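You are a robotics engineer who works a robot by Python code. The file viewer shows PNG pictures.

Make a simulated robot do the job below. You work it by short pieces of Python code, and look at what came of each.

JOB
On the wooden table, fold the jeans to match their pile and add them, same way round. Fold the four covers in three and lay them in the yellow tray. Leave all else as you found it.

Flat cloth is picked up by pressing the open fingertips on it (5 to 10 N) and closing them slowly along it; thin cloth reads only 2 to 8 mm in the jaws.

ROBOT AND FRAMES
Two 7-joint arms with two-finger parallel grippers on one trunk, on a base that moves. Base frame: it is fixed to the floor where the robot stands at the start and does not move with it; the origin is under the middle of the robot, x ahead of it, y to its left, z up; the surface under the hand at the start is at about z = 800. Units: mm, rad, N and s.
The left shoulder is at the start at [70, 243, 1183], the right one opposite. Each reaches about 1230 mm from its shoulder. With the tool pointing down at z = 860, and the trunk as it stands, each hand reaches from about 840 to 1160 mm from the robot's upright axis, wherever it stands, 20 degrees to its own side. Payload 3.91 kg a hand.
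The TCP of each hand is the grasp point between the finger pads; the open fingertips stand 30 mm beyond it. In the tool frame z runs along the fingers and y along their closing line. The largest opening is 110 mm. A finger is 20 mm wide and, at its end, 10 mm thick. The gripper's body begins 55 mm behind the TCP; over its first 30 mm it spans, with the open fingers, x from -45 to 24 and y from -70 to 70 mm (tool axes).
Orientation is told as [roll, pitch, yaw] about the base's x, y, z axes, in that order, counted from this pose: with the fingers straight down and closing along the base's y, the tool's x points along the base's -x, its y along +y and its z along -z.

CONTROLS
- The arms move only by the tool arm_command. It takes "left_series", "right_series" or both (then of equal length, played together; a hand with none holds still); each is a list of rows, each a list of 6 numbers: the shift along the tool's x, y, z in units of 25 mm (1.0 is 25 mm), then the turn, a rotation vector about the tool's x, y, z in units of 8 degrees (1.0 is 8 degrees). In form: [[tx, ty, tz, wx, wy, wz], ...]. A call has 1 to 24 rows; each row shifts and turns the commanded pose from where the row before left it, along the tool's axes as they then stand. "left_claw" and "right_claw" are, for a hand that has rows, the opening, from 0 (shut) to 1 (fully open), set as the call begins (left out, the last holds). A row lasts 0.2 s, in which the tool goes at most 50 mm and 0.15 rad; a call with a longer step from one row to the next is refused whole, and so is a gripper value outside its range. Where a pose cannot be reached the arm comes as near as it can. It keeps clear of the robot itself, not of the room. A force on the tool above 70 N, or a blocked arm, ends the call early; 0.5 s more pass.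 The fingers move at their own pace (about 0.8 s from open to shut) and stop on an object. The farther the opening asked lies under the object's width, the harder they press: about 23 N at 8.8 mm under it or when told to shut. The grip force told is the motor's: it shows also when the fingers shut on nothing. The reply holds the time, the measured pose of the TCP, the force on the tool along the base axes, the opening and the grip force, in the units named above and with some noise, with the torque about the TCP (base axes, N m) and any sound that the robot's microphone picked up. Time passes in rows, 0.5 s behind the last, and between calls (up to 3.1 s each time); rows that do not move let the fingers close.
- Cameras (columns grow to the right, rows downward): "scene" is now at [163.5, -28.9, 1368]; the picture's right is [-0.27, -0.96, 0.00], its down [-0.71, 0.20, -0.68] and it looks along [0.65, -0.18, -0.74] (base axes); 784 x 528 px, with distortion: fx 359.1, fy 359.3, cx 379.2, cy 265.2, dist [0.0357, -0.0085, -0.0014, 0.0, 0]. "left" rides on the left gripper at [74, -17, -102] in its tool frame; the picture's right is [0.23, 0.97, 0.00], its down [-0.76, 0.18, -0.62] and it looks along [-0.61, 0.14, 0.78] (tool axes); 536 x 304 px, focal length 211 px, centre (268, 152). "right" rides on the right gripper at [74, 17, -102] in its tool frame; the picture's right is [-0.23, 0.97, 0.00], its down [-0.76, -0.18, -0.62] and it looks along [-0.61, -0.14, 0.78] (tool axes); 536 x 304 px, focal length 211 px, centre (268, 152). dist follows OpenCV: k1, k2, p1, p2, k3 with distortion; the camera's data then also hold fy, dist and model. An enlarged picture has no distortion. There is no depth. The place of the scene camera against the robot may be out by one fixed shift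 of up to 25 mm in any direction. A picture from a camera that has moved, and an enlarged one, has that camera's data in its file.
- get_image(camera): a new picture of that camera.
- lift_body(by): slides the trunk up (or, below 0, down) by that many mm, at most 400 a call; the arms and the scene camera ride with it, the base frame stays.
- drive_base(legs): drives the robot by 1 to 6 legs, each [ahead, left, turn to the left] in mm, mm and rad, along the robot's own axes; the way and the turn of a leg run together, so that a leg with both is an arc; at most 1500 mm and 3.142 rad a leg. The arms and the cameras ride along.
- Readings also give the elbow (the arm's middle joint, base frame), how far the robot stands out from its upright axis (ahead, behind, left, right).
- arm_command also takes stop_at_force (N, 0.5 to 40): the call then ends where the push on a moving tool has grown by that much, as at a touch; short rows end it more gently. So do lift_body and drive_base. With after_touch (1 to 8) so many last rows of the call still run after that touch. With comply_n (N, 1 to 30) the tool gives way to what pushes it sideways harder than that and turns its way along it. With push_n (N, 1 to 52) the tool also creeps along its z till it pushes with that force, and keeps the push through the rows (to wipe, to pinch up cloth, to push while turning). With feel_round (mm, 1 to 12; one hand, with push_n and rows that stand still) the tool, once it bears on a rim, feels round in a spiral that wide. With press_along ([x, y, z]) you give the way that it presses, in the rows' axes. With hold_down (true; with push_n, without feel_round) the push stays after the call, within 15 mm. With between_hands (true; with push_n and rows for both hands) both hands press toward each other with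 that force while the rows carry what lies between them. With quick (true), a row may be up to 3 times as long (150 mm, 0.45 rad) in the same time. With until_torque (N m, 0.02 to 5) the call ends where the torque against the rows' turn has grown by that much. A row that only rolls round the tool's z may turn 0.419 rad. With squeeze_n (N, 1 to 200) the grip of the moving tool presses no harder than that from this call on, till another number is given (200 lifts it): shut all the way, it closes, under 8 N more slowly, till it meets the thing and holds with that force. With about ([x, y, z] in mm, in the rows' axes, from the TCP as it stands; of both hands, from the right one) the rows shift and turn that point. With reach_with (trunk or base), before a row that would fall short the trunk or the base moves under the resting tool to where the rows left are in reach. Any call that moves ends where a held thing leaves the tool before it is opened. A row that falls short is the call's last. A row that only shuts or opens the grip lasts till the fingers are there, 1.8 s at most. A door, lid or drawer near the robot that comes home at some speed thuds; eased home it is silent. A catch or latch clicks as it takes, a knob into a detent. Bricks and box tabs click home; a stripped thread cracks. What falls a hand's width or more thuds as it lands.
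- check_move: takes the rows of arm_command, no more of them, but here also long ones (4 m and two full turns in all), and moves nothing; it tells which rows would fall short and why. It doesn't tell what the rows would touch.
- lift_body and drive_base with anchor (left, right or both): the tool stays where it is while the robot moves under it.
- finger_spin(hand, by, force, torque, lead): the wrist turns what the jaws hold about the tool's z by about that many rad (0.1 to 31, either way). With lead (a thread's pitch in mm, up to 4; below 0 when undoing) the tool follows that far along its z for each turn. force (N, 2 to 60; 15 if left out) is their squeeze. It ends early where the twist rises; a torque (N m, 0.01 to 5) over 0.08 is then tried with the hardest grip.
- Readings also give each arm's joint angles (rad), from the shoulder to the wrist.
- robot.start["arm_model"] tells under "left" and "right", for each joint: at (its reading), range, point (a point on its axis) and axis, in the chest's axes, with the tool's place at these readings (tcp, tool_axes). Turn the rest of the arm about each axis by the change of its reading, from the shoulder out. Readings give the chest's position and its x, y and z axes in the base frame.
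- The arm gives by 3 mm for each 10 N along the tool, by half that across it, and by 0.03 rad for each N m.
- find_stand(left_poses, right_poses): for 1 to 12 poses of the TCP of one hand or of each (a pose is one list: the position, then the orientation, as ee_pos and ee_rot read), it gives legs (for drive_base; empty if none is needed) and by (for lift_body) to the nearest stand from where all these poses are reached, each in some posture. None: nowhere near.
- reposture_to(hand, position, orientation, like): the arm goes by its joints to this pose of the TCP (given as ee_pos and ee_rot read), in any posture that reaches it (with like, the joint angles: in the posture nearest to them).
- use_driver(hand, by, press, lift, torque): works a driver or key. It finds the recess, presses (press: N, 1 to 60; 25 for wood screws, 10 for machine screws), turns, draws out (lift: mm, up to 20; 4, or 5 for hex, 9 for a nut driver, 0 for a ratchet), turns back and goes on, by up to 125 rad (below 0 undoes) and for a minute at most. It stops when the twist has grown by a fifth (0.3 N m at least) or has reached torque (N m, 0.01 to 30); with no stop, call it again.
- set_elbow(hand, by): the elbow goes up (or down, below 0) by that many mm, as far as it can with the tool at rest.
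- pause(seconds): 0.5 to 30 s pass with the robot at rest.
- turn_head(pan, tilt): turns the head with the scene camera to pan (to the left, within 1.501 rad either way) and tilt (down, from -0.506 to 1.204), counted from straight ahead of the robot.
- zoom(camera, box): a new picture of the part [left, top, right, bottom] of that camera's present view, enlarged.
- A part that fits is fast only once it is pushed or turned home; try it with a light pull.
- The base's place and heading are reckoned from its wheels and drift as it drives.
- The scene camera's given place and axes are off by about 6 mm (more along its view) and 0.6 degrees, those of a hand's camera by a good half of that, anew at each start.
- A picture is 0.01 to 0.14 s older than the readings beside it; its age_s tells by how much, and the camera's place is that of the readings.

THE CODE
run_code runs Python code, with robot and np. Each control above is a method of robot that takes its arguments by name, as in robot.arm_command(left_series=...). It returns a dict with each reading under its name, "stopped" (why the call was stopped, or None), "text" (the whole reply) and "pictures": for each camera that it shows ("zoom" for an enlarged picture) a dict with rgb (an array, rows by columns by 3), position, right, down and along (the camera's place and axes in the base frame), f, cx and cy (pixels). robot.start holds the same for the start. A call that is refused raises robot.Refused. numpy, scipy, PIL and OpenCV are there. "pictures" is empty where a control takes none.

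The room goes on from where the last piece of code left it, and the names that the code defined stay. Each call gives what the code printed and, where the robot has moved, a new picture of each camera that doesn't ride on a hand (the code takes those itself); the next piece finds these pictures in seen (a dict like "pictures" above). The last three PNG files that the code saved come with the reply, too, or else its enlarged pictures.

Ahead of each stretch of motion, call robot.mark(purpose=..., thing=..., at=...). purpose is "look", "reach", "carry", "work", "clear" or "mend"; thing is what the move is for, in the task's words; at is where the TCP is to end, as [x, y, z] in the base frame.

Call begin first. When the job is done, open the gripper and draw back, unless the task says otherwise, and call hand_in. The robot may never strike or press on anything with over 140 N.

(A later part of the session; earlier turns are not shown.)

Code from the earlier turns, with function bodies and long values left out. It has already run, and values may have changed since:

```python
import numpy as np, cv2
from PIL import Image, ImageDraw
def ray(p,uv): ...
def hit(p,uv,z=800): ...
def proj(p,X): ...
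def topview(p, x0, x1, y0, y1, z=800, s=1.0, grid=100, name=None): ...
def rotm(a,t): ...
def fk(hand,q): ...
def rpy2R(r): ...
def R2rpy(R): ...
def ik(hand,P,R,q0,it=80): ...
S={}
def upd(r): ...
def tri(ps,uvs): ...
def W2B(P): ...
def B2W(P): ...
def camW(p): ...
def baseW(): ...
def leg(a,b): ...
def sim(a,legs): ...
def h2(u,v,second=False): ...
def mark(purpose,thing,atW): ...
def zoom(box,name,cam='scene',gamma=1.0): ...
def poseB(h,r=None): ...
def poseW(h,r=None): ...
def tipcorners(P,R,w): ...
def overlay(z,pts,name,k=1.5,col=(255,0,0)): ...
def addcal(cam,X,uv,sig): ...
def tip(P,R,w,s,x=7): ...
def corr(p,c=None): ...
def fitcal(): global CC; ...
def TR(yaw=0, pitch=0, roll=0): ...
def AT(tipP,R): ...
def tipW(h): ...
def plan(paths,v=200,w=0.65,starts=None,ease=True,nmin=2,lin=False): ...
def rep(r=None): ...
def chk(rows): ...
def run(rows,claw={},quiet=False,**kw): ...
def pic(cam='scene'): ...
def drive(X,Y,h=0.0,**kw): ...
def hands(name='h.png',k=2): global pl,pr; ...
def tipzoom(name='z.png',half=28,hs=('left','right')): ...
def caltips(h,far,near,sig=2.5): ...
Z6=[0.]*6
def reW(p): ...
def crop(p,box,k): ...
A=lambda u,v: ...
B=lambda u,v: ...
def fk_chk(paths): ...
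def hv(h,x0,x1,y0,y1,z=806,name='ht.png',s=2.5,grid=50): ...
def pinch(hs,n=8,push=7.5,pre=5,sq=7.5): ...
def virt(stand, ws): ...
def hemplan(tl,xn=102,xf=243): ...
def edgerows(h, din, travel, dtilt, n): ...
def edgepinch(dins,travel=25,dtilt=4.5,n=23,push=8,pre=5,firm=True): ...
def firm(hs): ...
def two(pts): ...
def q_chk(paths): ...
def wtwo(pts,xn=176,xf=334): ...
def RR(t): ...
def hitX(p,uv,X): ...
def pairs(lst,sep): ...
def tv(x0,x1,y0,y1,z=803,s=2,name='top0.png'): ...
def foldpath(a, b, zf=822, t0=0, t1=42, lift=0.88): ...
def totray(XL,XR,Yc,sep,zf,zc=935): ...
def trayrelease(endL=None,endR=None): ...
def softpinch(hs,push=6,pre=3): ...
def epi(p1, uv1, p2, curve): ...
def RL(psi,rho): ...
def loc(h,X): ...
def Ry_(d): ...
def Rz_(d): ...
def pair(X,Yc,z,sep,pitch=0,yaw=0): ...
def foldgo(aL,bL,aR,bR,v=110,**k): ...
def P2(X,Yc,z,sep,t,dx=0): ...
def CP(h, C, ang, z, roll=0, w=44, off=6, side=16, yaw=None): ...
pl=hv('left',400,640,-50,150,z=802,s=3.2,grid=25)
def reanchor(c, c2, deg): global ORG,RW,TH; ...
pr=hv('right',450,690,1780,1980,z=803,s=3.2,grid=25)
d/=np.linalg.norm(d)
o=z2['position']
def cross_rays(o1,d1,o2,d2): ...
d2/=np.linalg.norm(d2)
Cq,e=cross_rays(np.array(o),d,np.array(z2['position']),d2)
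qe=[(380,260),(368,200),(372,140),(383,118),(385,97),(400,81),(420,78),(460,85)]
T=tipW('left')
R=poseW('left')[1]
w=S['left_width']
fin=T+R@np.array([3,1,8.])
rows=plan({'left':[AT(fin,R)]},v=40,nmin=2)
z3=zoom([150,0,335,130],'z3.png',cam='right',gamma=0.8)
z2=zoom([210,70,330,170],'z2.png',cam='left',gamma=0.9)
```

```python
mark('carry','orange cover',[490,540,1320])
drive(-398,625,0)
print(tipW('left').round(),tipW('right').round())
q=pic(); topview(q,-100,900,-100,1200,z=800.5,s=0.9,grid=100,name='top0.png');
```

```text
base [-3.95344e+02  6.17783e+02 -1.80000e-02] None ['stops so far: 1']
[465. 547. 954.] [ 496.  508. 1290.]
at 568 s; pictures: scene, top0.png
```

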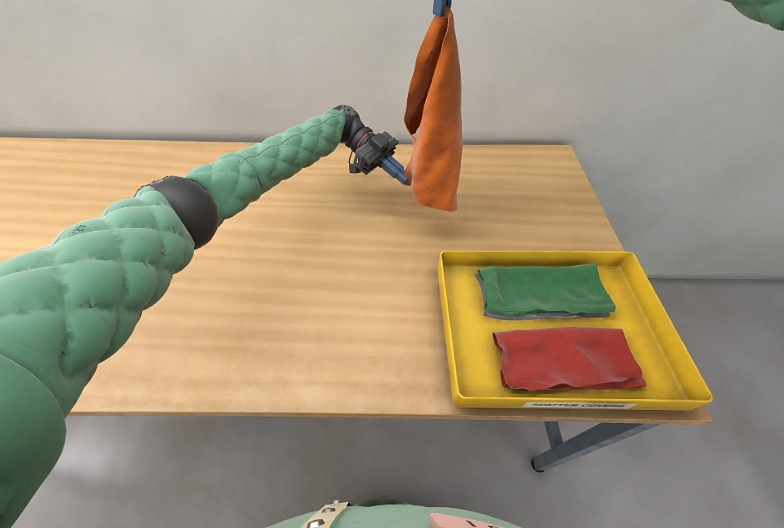

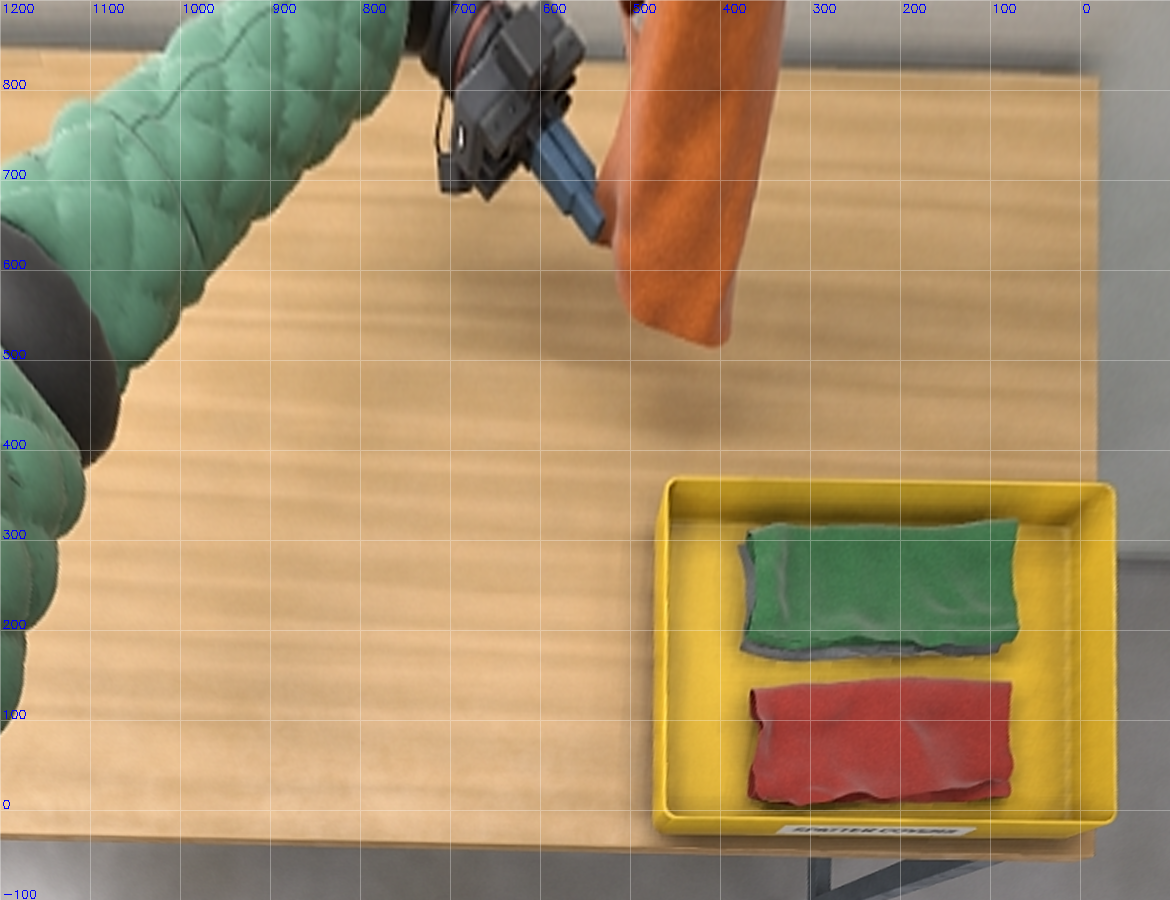

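```python
reanchor((-37,600),(-33,603),0.95); print(baseW().round(3))
ORI={'left':TR(-90,0,-8),'right':TR(90,0,6)}
Xc=312
p3=pair(Xc,885,1112,342,0,90)
R_=[AT([500,590,1355],TR(208)),AT([495,740,1260],TR(190,-3)),p3[1]]
L=[AT([392,662,1060],RL(12,60)),AT([248,800,1072],RL(60,36)),p3[0]]
lay=pairs([(Xc,868,1066,2,90),(Xc,835,1026,4,90),(Xc,755,942,10,90),(Xc,675,870,18,90),(Xc,612,817,30,90)],352)
print(q_chk({'left':L+lay['left'],'right':R_+lay['right']}))
mark('work','orange cover',L[-1][0])
rows=plan({'left':L,'right':R_},v=170,w=0.6)
if 'every row' in chk(rows): run(rows)
z1=corr(zoom([130,40,400,340],'z1.png',gamma=0.9))
hands()
```

```text
[-3.91590e+02  6.14839e+02 -1.00000e-03]
OK
23 rows: every row is in reach
L tip [ 140.4  885.9 1110.9] rpy [ 0.1 -7.8 -0.2] F [-0.1 -0.  -0.4] w 2.1 g 11.8 elb [ -92. 1343. 1324.]
R tip [ 483.1  888.1 1111.6] rpy [  0.2  -6.  180. ] F [ 0.   0.3 -0.3] w 3.1 g 11.4 elb [ 209.  471. 1343.]
t 577.6 stopped None ["left joints allow a turn about the tool's z of: [4.189, -1.745]", "right joints allow a turn about the tool's z of: [5.061, -0.873]", 'stops so far: 1']
at 579 s; pictures: scene, z1.png, h.png
```

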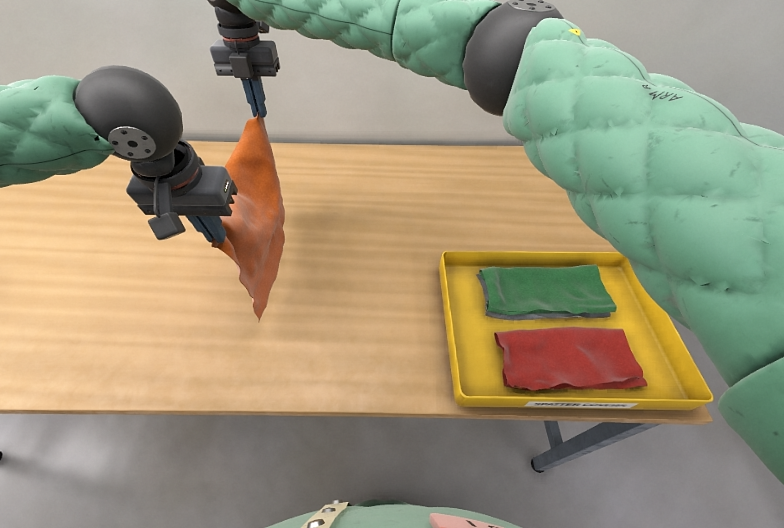

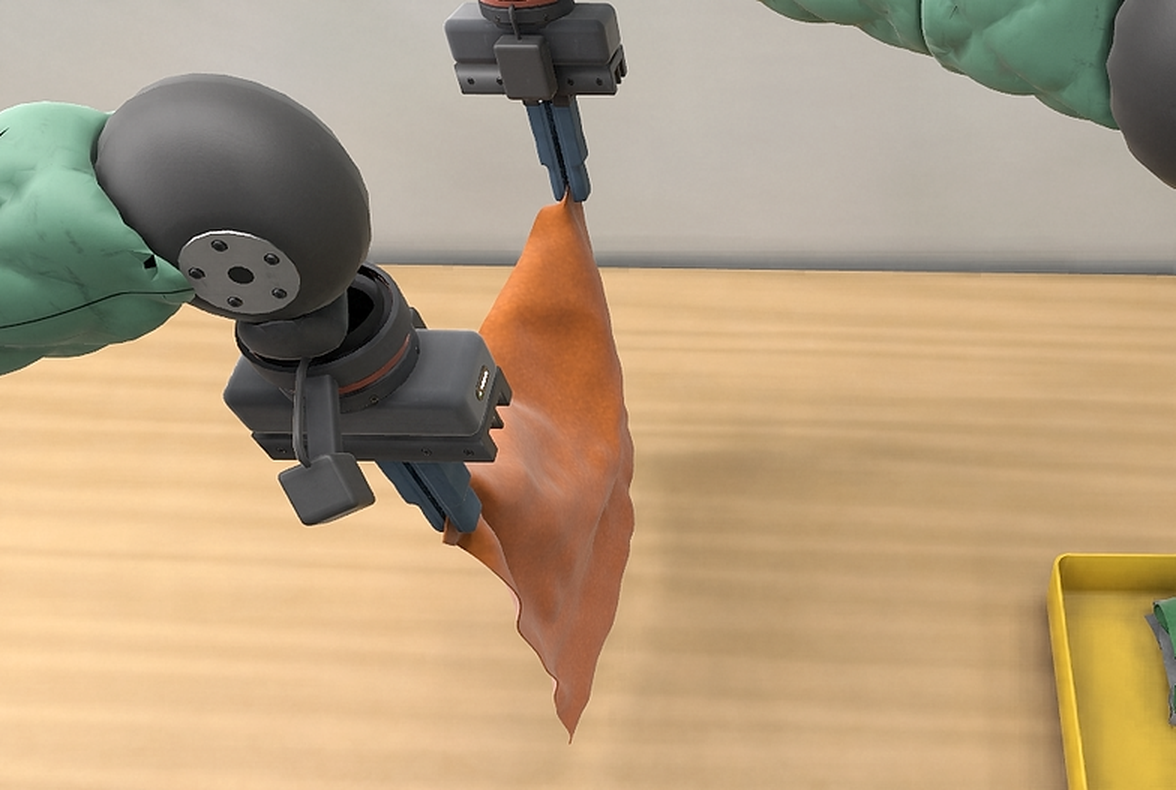

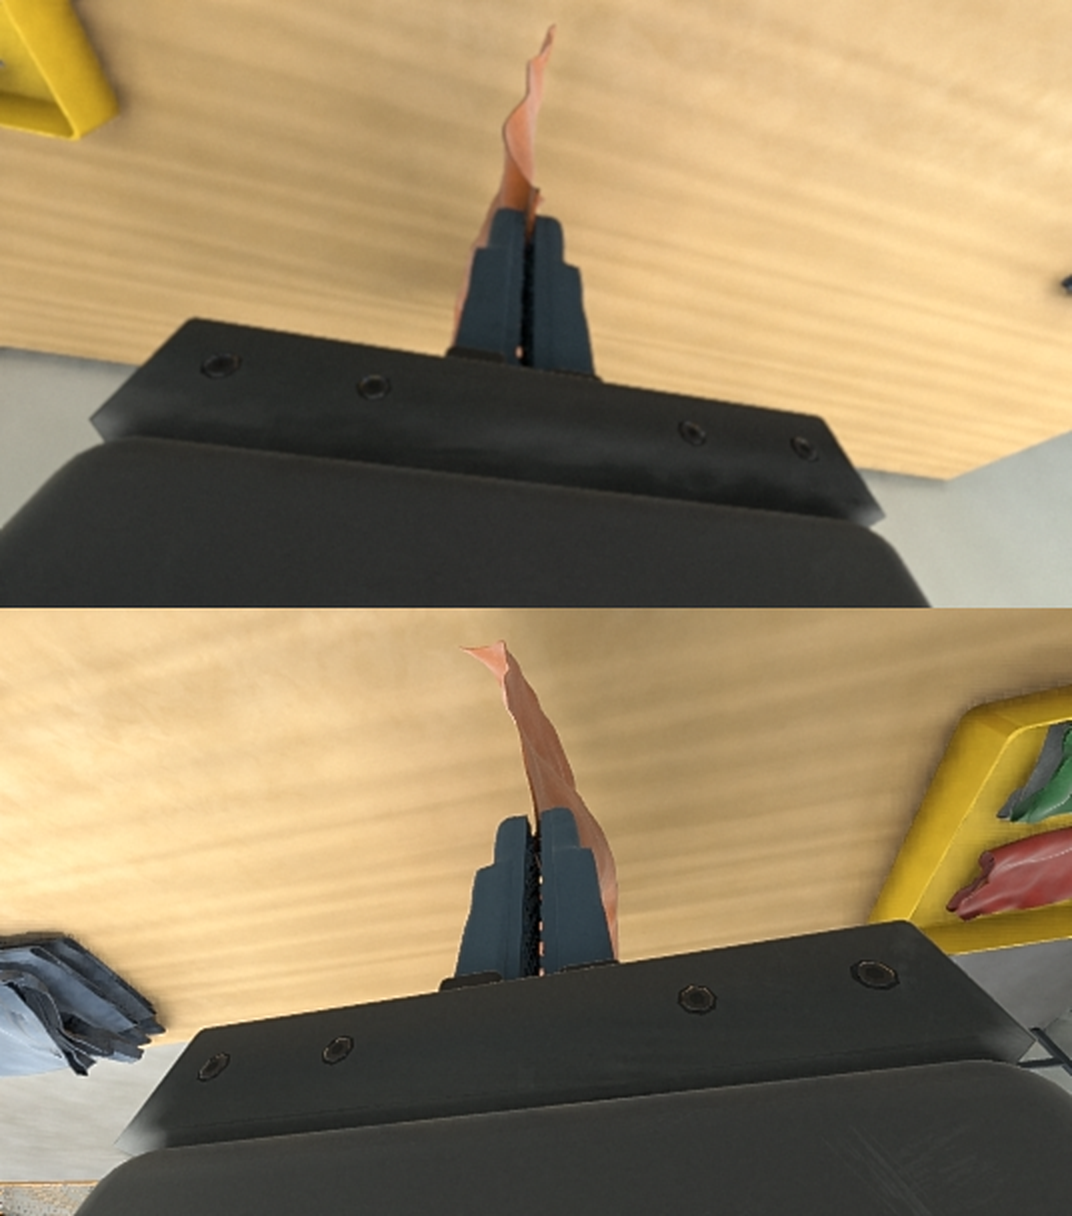

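```python
lay=pairs([(Xc,870,1068,2,90),(Xc,838,1028,4,90),(Xc,760,945,10,90),(Xc,680,872,18,90),(Xc,645,845,22,90)],356)
mark('work','orange cover',lay['left'][-1][0])
rows=plan(lay,v=160)
if 'every row' in chk(rows): run(rows)
hands()
z1=corr(zoom([240,170,440,360],'z1.png',gamma=0.9))
```

```text
13 rows: every row is in reach
L tip [136.  644.1 845.8] rpy [22.1 -7.7 -2.8] F [ 0.2 -0.1  0. ] w 2.1 g 11.8 elb [ 128. 1052. 1152.]
R tip [490.8 643.  844.1] rpy [ -22.2   -5.3 -177.8] F [-0.1  0.3  0.4] w 3.1 g 11.1 elb [ 153.  219. 1167.]
t 582.6 stopped None ["left joints allow a turn about the tool's z of: [4.887, -1.571]", "right joints allow a turn about the tool's z of: [5.411, -0.524]", 'stops so far: 1']
at 583 s; pictures: scene, h.png, z1.png
```

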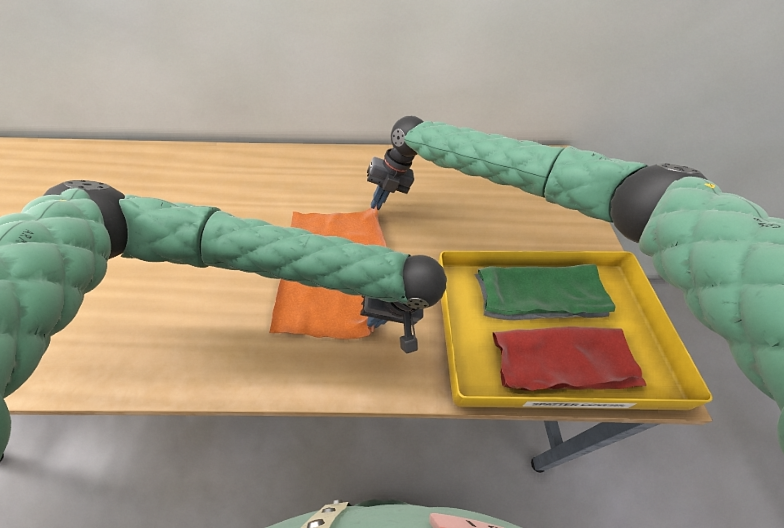

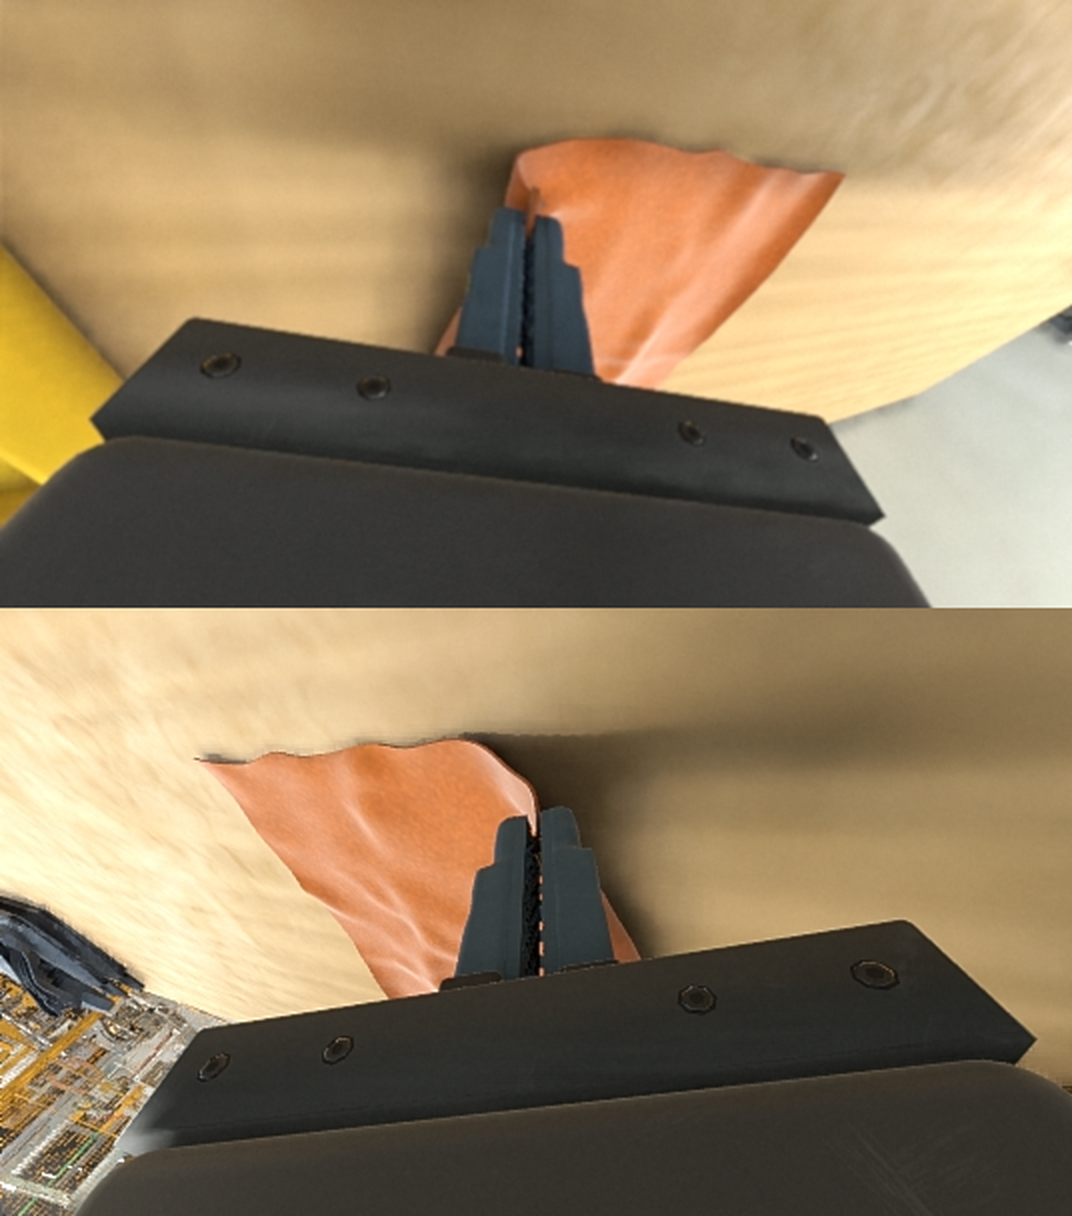

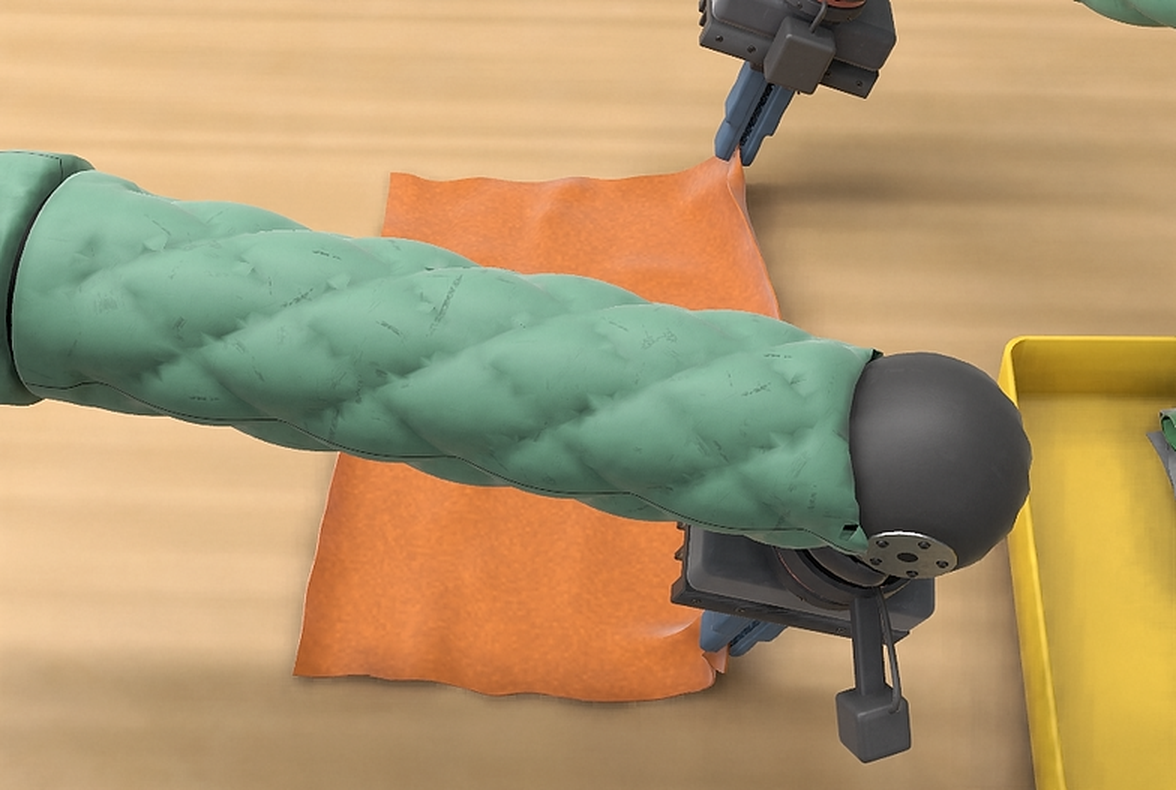

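```python
a=hit(z1,[B(293,676),B(390,173)],804); print(a.round())
yl=a[0,1]-275+12; yr=a[1,1]-275+24; print(yl,yr)
pl_=pair(Xc,yl,816,356,30,90)[0]; pr_=pair(Xc,yr,816,356,30,90)[1]
mark('work','orange cover',pl_[0])
rows=plan({'left':[pl_],'right':[pr_]},v=90)
if 'every row' in chk(rows): run(rows)
zz=tv(80,580,520,920,s=1.8)
hands()
```

```text
[[135. 875. 804.]
 [513. 880. 804.]]
611.95437237481 629.0625978384387
4 rows: every row is in reach
L tip [134.  611.3 816. ] rpy [30.2 -6.9 -3.9] F [ 0.6  0.1 -0.2] w 2.1 g 11.5 elb [ 171.  967. 1183.]
R tip [490.4 629.  815.9] rpy [ -30.2   -5.4 -176.8] F [0.2 0.1 0.5] w 3.1 g 11.6 elb [ 133.  206. 1136.]
t 583.9 stopped None ["left joints allow a turn about the tool's z of: [4.887, -1.396]", "right joints allow a turn about the tool's z of: [5.585, -0.349]", 'stops so far: 1']
at 584 s; pictures: scene, top0.png, h.png
```

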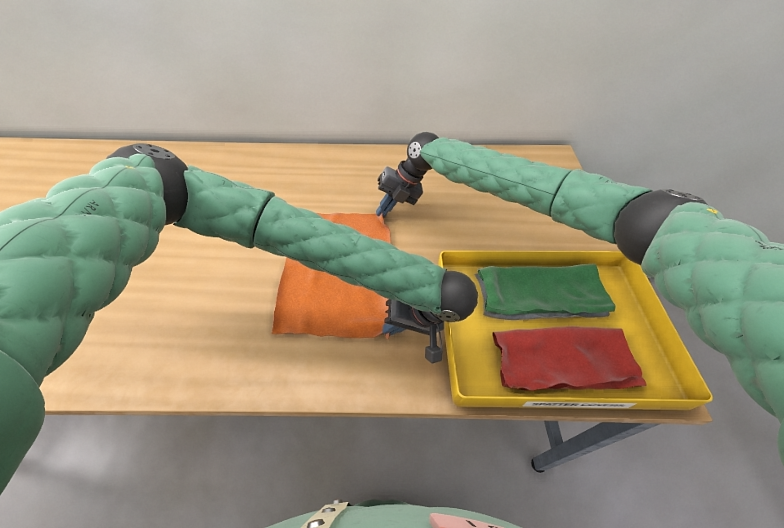

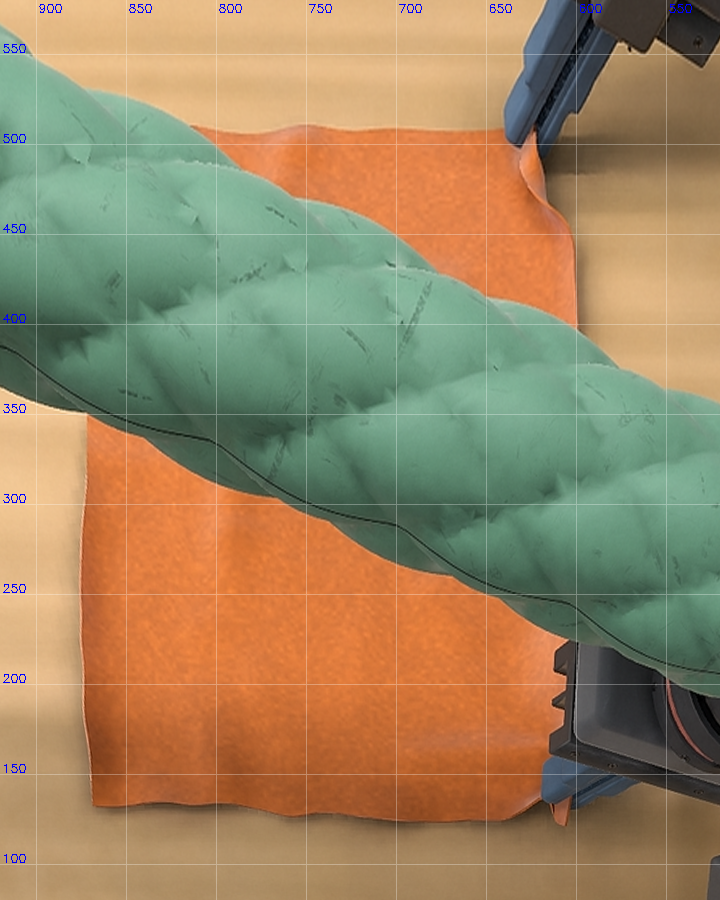

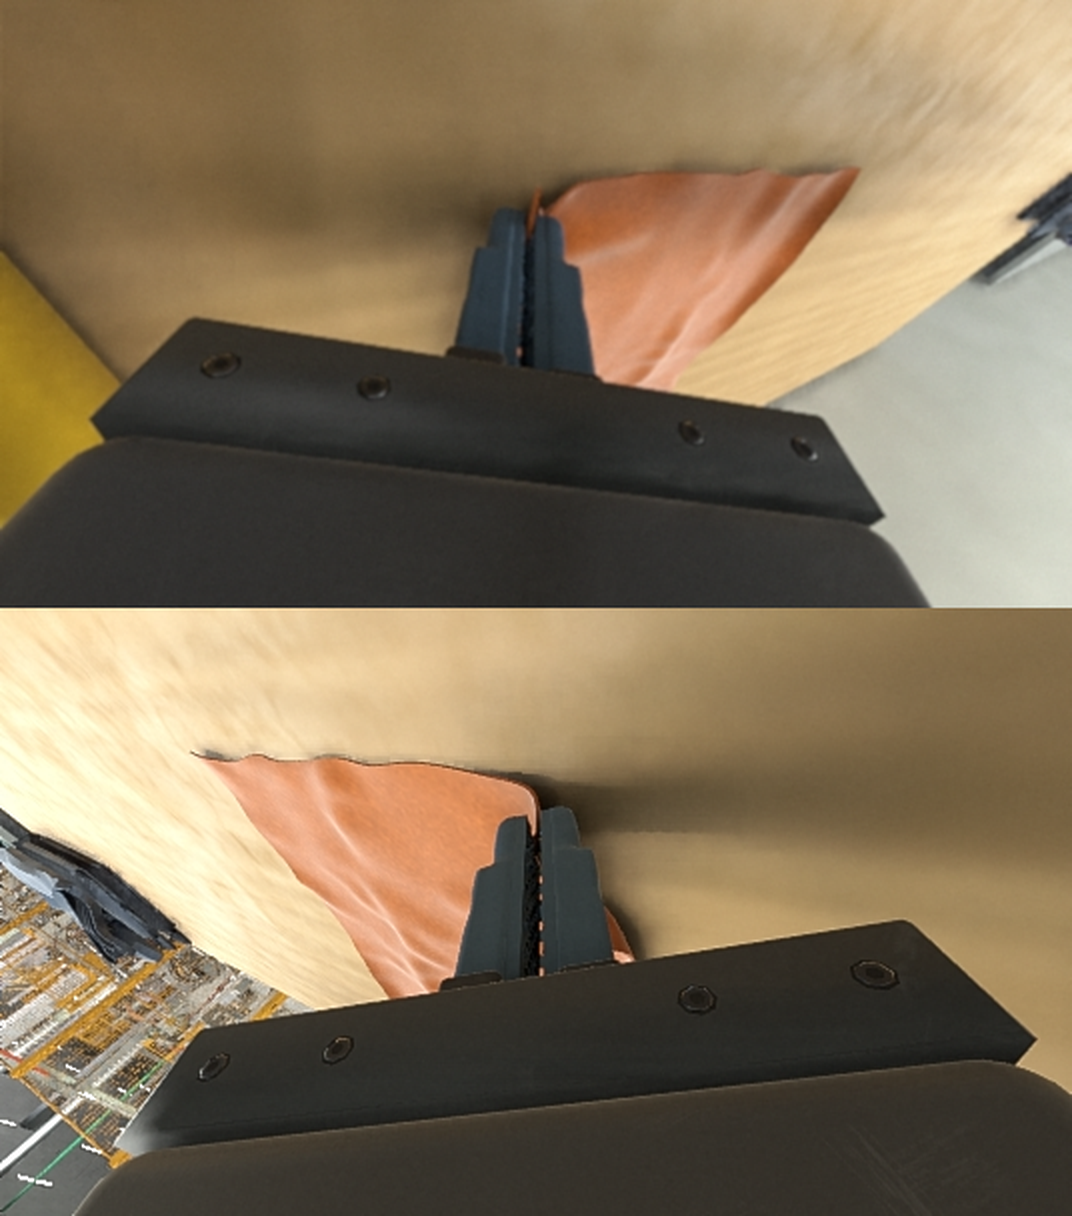

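```python
l=tipW('left'); r_=tipW('right'); Rl=poseW('left')[1]; Rr=poseW('right')[1]
mark('clear','orange cover',l+[0,-30,60])
run({'left':[Z6],'right':[Z6]},claw={'left':.24,'right':.24},quiet=True)
L=[AT(l+[0,-22,20],Rl),AT(l+[0,-22,62],TR(-5,3,20)),AT([138,745,885],TR(-48,0,6)),AT([140,853,852],TR(-90))]
R_=[AT(r_+[0,-24,20],Rr),AT(r_+[-15,-30,62],TR(172,-3,20)),AT([320,585,890],TR(132,0,8)),AT([134,612,852],TR(90))]
rows=plan({'left':L,'right':R_},v=190,w=0.7)
if 'every row' in chk(rows):
    run({h:rows[h][:3] for h in rows},quiet=True)
    mark('reach','orange cover',L[-1][0])
    run({h:rows[h][3:] for h in rows},claw={'left':.38,'right':.38})
zz=tv(80,580,520,920,s=1.8)
hands()
a=topview(pl,90,260,790,930,z=803,s=4,grid=25); b=topview(pr,90,260,550,690,z=803,s=4,grid=25)
Image.fromarray(np.hstack([a,b])).save('ht.png')
```

```text
15 rows: every row is in reach
L tip [140.4 853.2 852.3] rpy [ -0.1  -0.1 -90.3] F [-0.4 -0.1 -0.1] w 42.1 g 0.0 elb [  24. 1270. 1332.]
R tip [133.5 612.5 852.2] rpy [ 0.   0.2 90.1] F [0.1 0.3 0.2] w 42.1 g 0.2 elb [  81.  115. 1123.]
t 590.3 stopped None ["left joints allow a turn about the tool's z of: [2.967, -3.316]", "right joints allow a turn about the tool's z of: [3.491, -3.316]", 'stops so far: 1']
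at 590 s; pictures: scene, top0.png, h.png, ht.png
```

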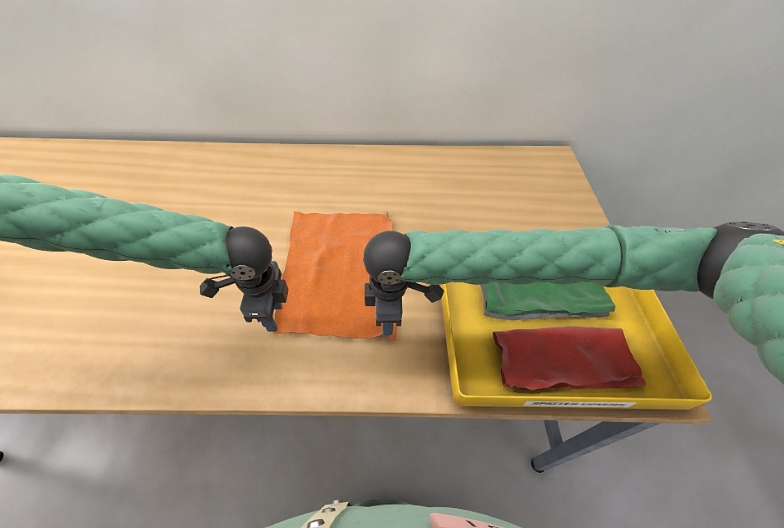

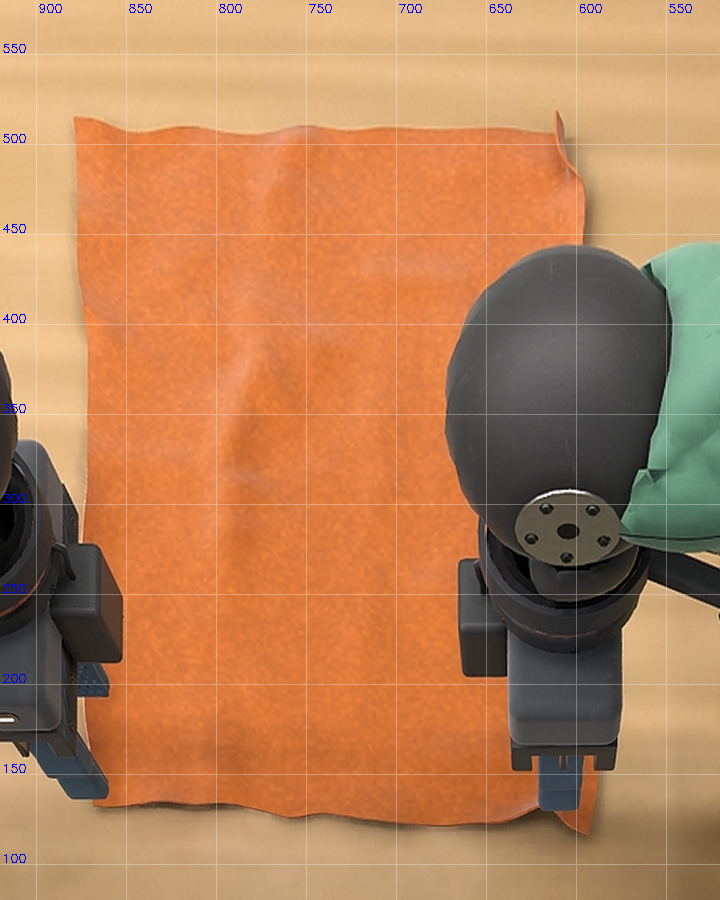

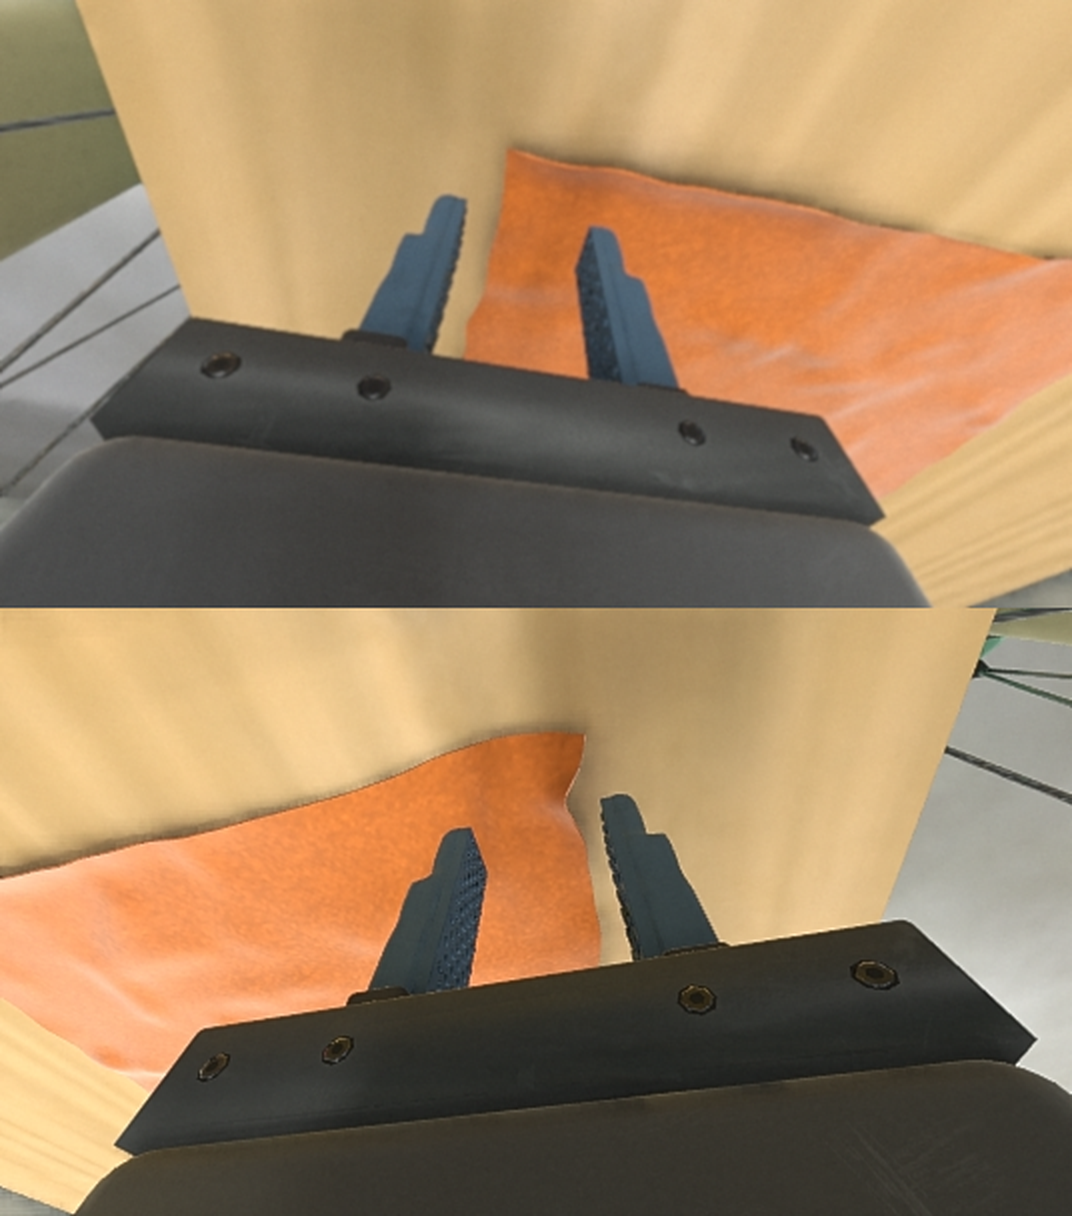

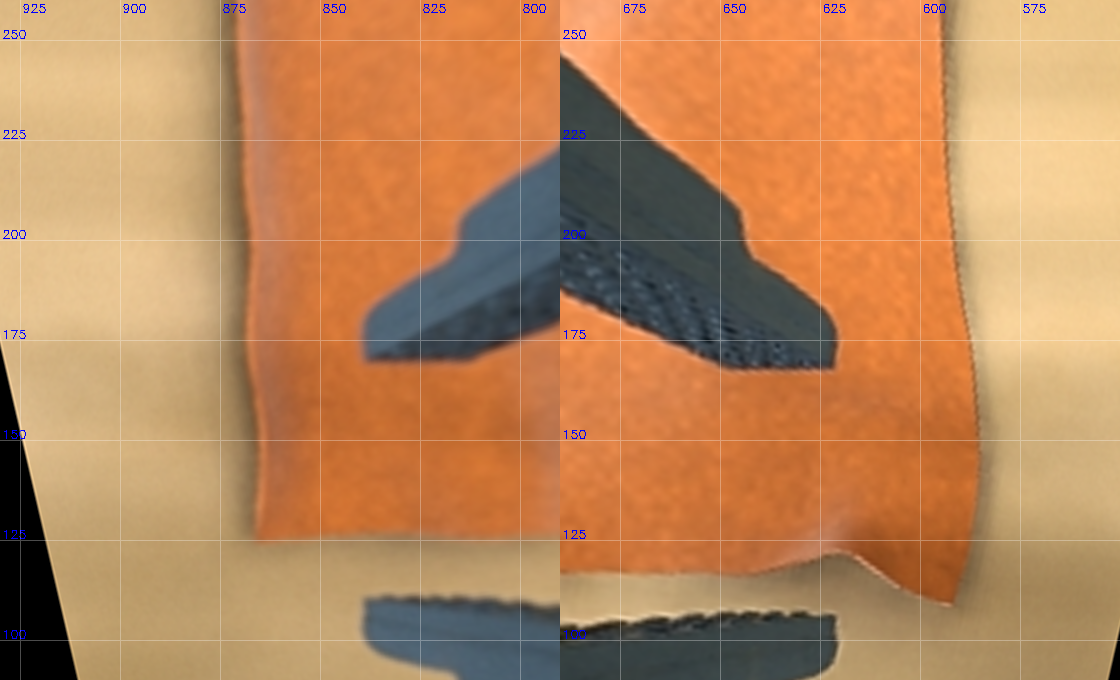

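```python
gl=AT([139,850,805],TR(-90)); gr=AT([124,606,805],TR(90))
mark('reach','orange cover',gl[0])
rows=plan({'left':[AT([139,850,828],TR(-90)),gl],'right':[AT([125,607,828],TR(90)),gr]},v=90)
run(rows,quiet=True)
edgepinch({'left':[1,0,0],'right':[1,0,0]},travel=17,dtilt=0,n=17,push=7,pre=3,firm=False)
run({'left':[Z6],'right':[Z6]},claw={'left':0,'right':0},squeeze_n=12)
hands('h0.png')
if S['left_width']>1.5 and S['right_width']>1.5:
    YAW={'left':-90,'right':90}
    mark('work','orange cover',AT([334,854,819],TR(-90,-35))[0])
    foldgo(tipW('left')[:2],(334,854),tipW('right')[:2],(338,613),zf=820,t1=-35,lift=.85)
    zz=tv(150,580,540,940,s=2)
    a=topview(pic('left'),200,560,540,940,z=810,s=1.8,grid=50); b=topview(pic('right'),200,560,540,940,z=810,s=1.8,grid=50)
    Image.fromarray(np.hstack([a,b])).save('ht.png')
```

```text
pressed [(array([139.3, 850.2, 801.5]), [2.2, 0.6, 10.2], [-0.26, -0.03, 0.03]), (array([123.7, 606.2, 801.5]), [0.0, -0.3, 7.7], [-0.14, 0.1, 0.01])]
soft 596.6 [(array([155.6, 849.9, 801.8]), 3.9, 8.4), (array([140.3, 606.7, 801.7]), 10.9, 7.7)]
L tip [155.6 849.6 801.8] rpy [  0.2   0.3 -89.7] F [-1.8  0.4  6.3] w 3.8 g 11.1 elb [  40. 1251. 1302.]
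R tip [140.4 606.7 801.7] rpy [ 0.1 -0.2 89.8] F [-0.9  0.1  5.2] w 10.7 g 10.4 elb [  69.  115. 1107.]
t 597.2 stopped None ['left_mean force: [0.55, 1.69, 6.46]', 'right_mean force: [0.19, 1.17, 5.22]', "left joints allow a turn about the tool's z of: [2.967, -3.316]", "right joints allow a turn about the tool's z of: [4.189, -3.316]", 'stops so far: 1']
14 rows: every row is in reach
L tip [335.2 854.6 816.7] rpy [-34.9  -0.1 -90.3] F [-0.7  0.1 -0.2] w 3.8 g 10.5 elb [ 135. 1129. 1282.]
R tip [339.  613.9 817.2] rpy [34.8  0.1 89.9] F [0.2 0.8 0.1] w 10.3 g 12.1 elb [ 139.  242. 1128.]
t 601.2 stopped None ["left joints allow a turn about the tool's z of: [2.094, -4.014]", "right joints allow a turn about the tool's z of: [3.665, -2.269]", 'stops so far: 1']
at 601 s; pictures: scene, h0.png, top0.png, ht.png
```

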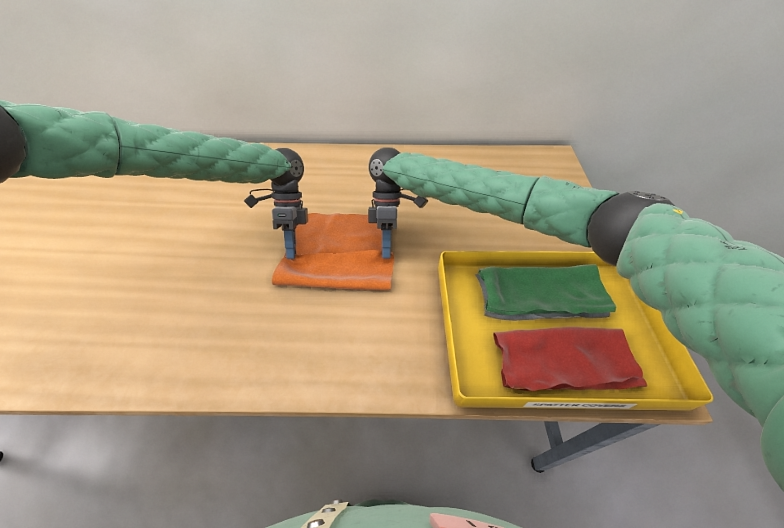

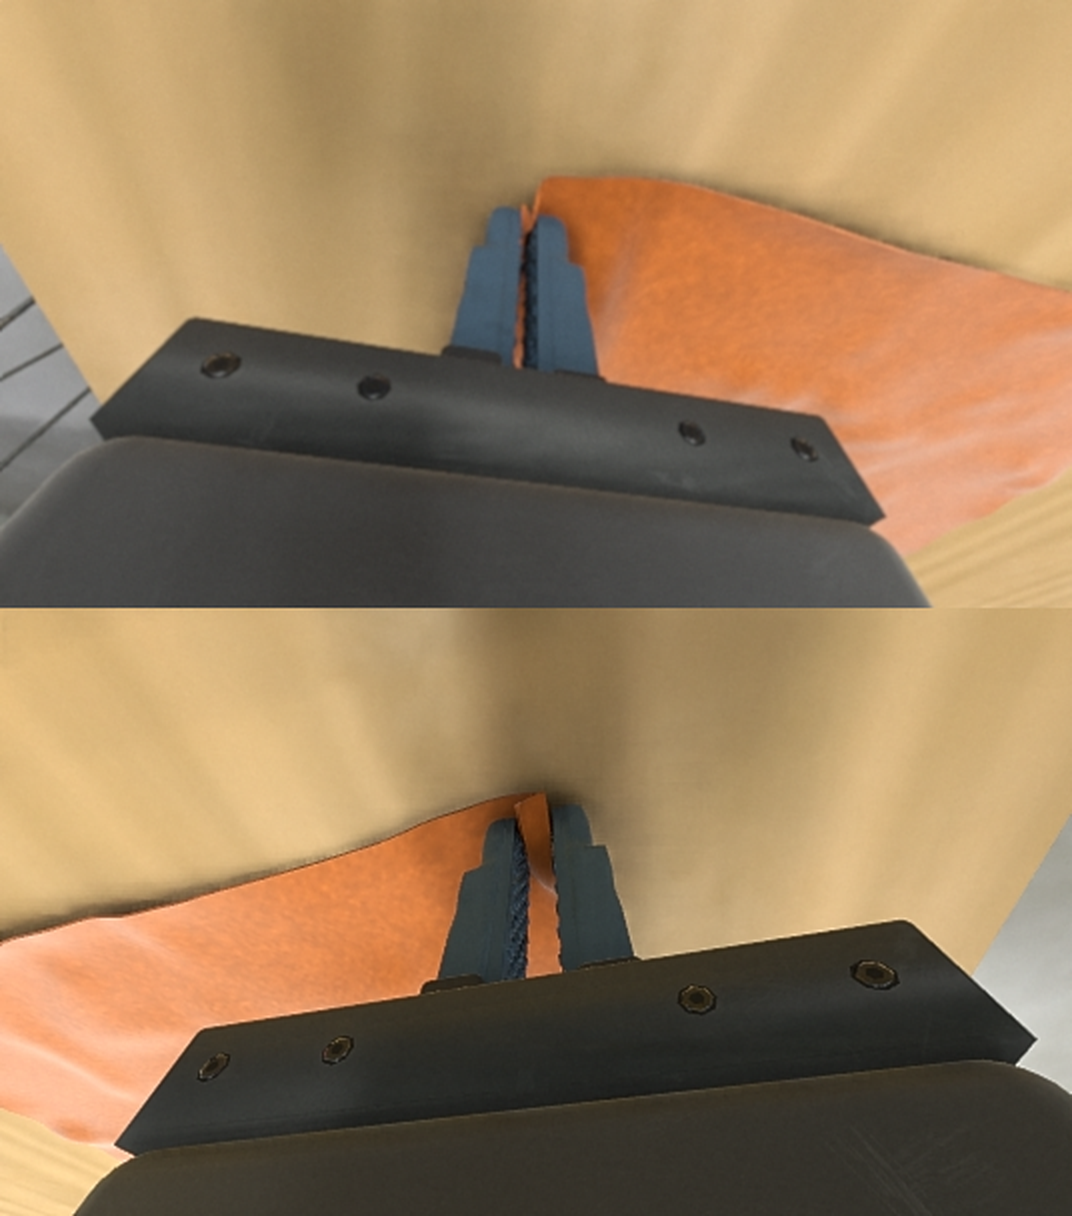

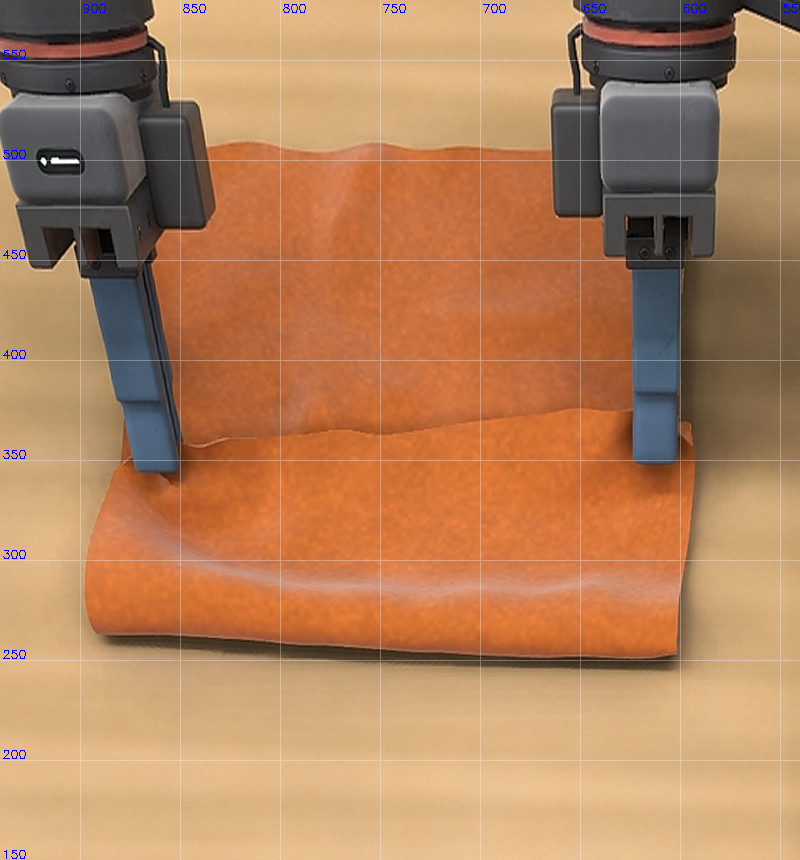

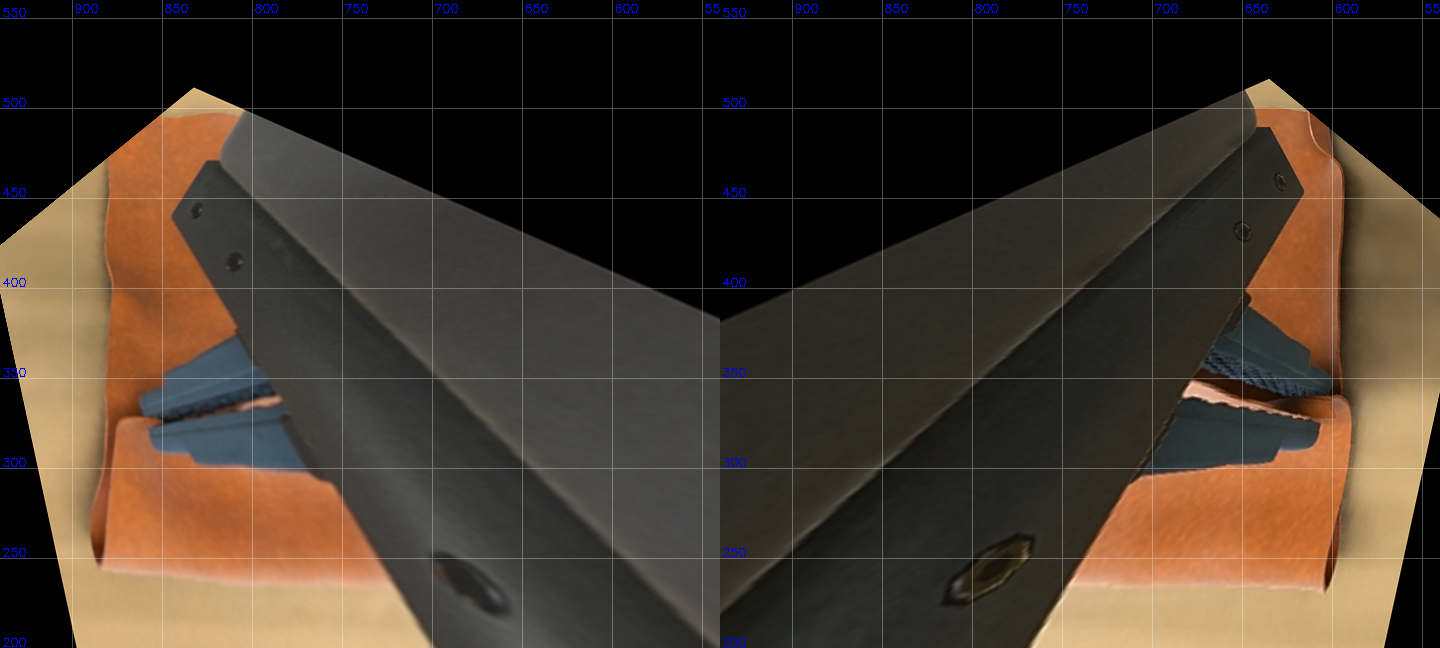

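```python
mark('work','orange cover',AT([337,860,818],TR(-90,-36))[0])
run(plan({'left':[AT([337,860,818],TR(-90,-36))],'right':[AT([343,619,818],TR(90,-36))]},v=60),quiet=True)
mark('clear','orange cover',[420,860,900])
run({'left':[Z6],'right':[Z6]},claw={'left':.24,'right':.27},quiet=True)
l=tipW('left'); r_=tipW('right')
L=[AT(l+[28,0,20],TR(-90,-34)),AT([420,862,870],TR(-90,-14)),AT([487,864,858],TR(-90))]
R_=[AT(r_+[28,0,20],TR(90,-34)),AT([420,620,874],TR(90,-14)),AT([487,622,862],TR(90))]
mark('reach','orange cover',L[-1][0])
rows=plan({'left':L,'right':R_},v=150)
if 'every row' in chk(rows): run(rows,claw={'left':.4,'right':.4})
zz=tv(180,580,540,940,s=2)
hands()
a=topview(pl,300,560,770,930,z=803,s=3,grid=25); b=topview(pr,300,560,560,720,z=803,s=3,grid=25)
Image.fromarray(np.hstack([a,b])).save('ht.png')
```

```text
7 rows: every row is in reach
L tip [486.9 862.  857.8] rpy [ -0.1   0.1 -90.1] F [-0.1  0.3  0.1] w 43.6 g 0.1 elb [ 137. 1140. 1332.]
R tip [486.9 621.6 862.8] rpy [ 0.   0.  90.2] F [0.1 0.4 0.1] w 44.2 g 0.0 elb [ 165.  237. 1186.]
t 605.4 stopped None ["left joints allow a turn about the tool's z of: [2.094, -3.84]", "right joints allow a turn about the tool's z of: [4.189, -2.269]", 'stops so far: 1']
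at 605 s; pictures: scene, top0.png, h.png, ht.png
```

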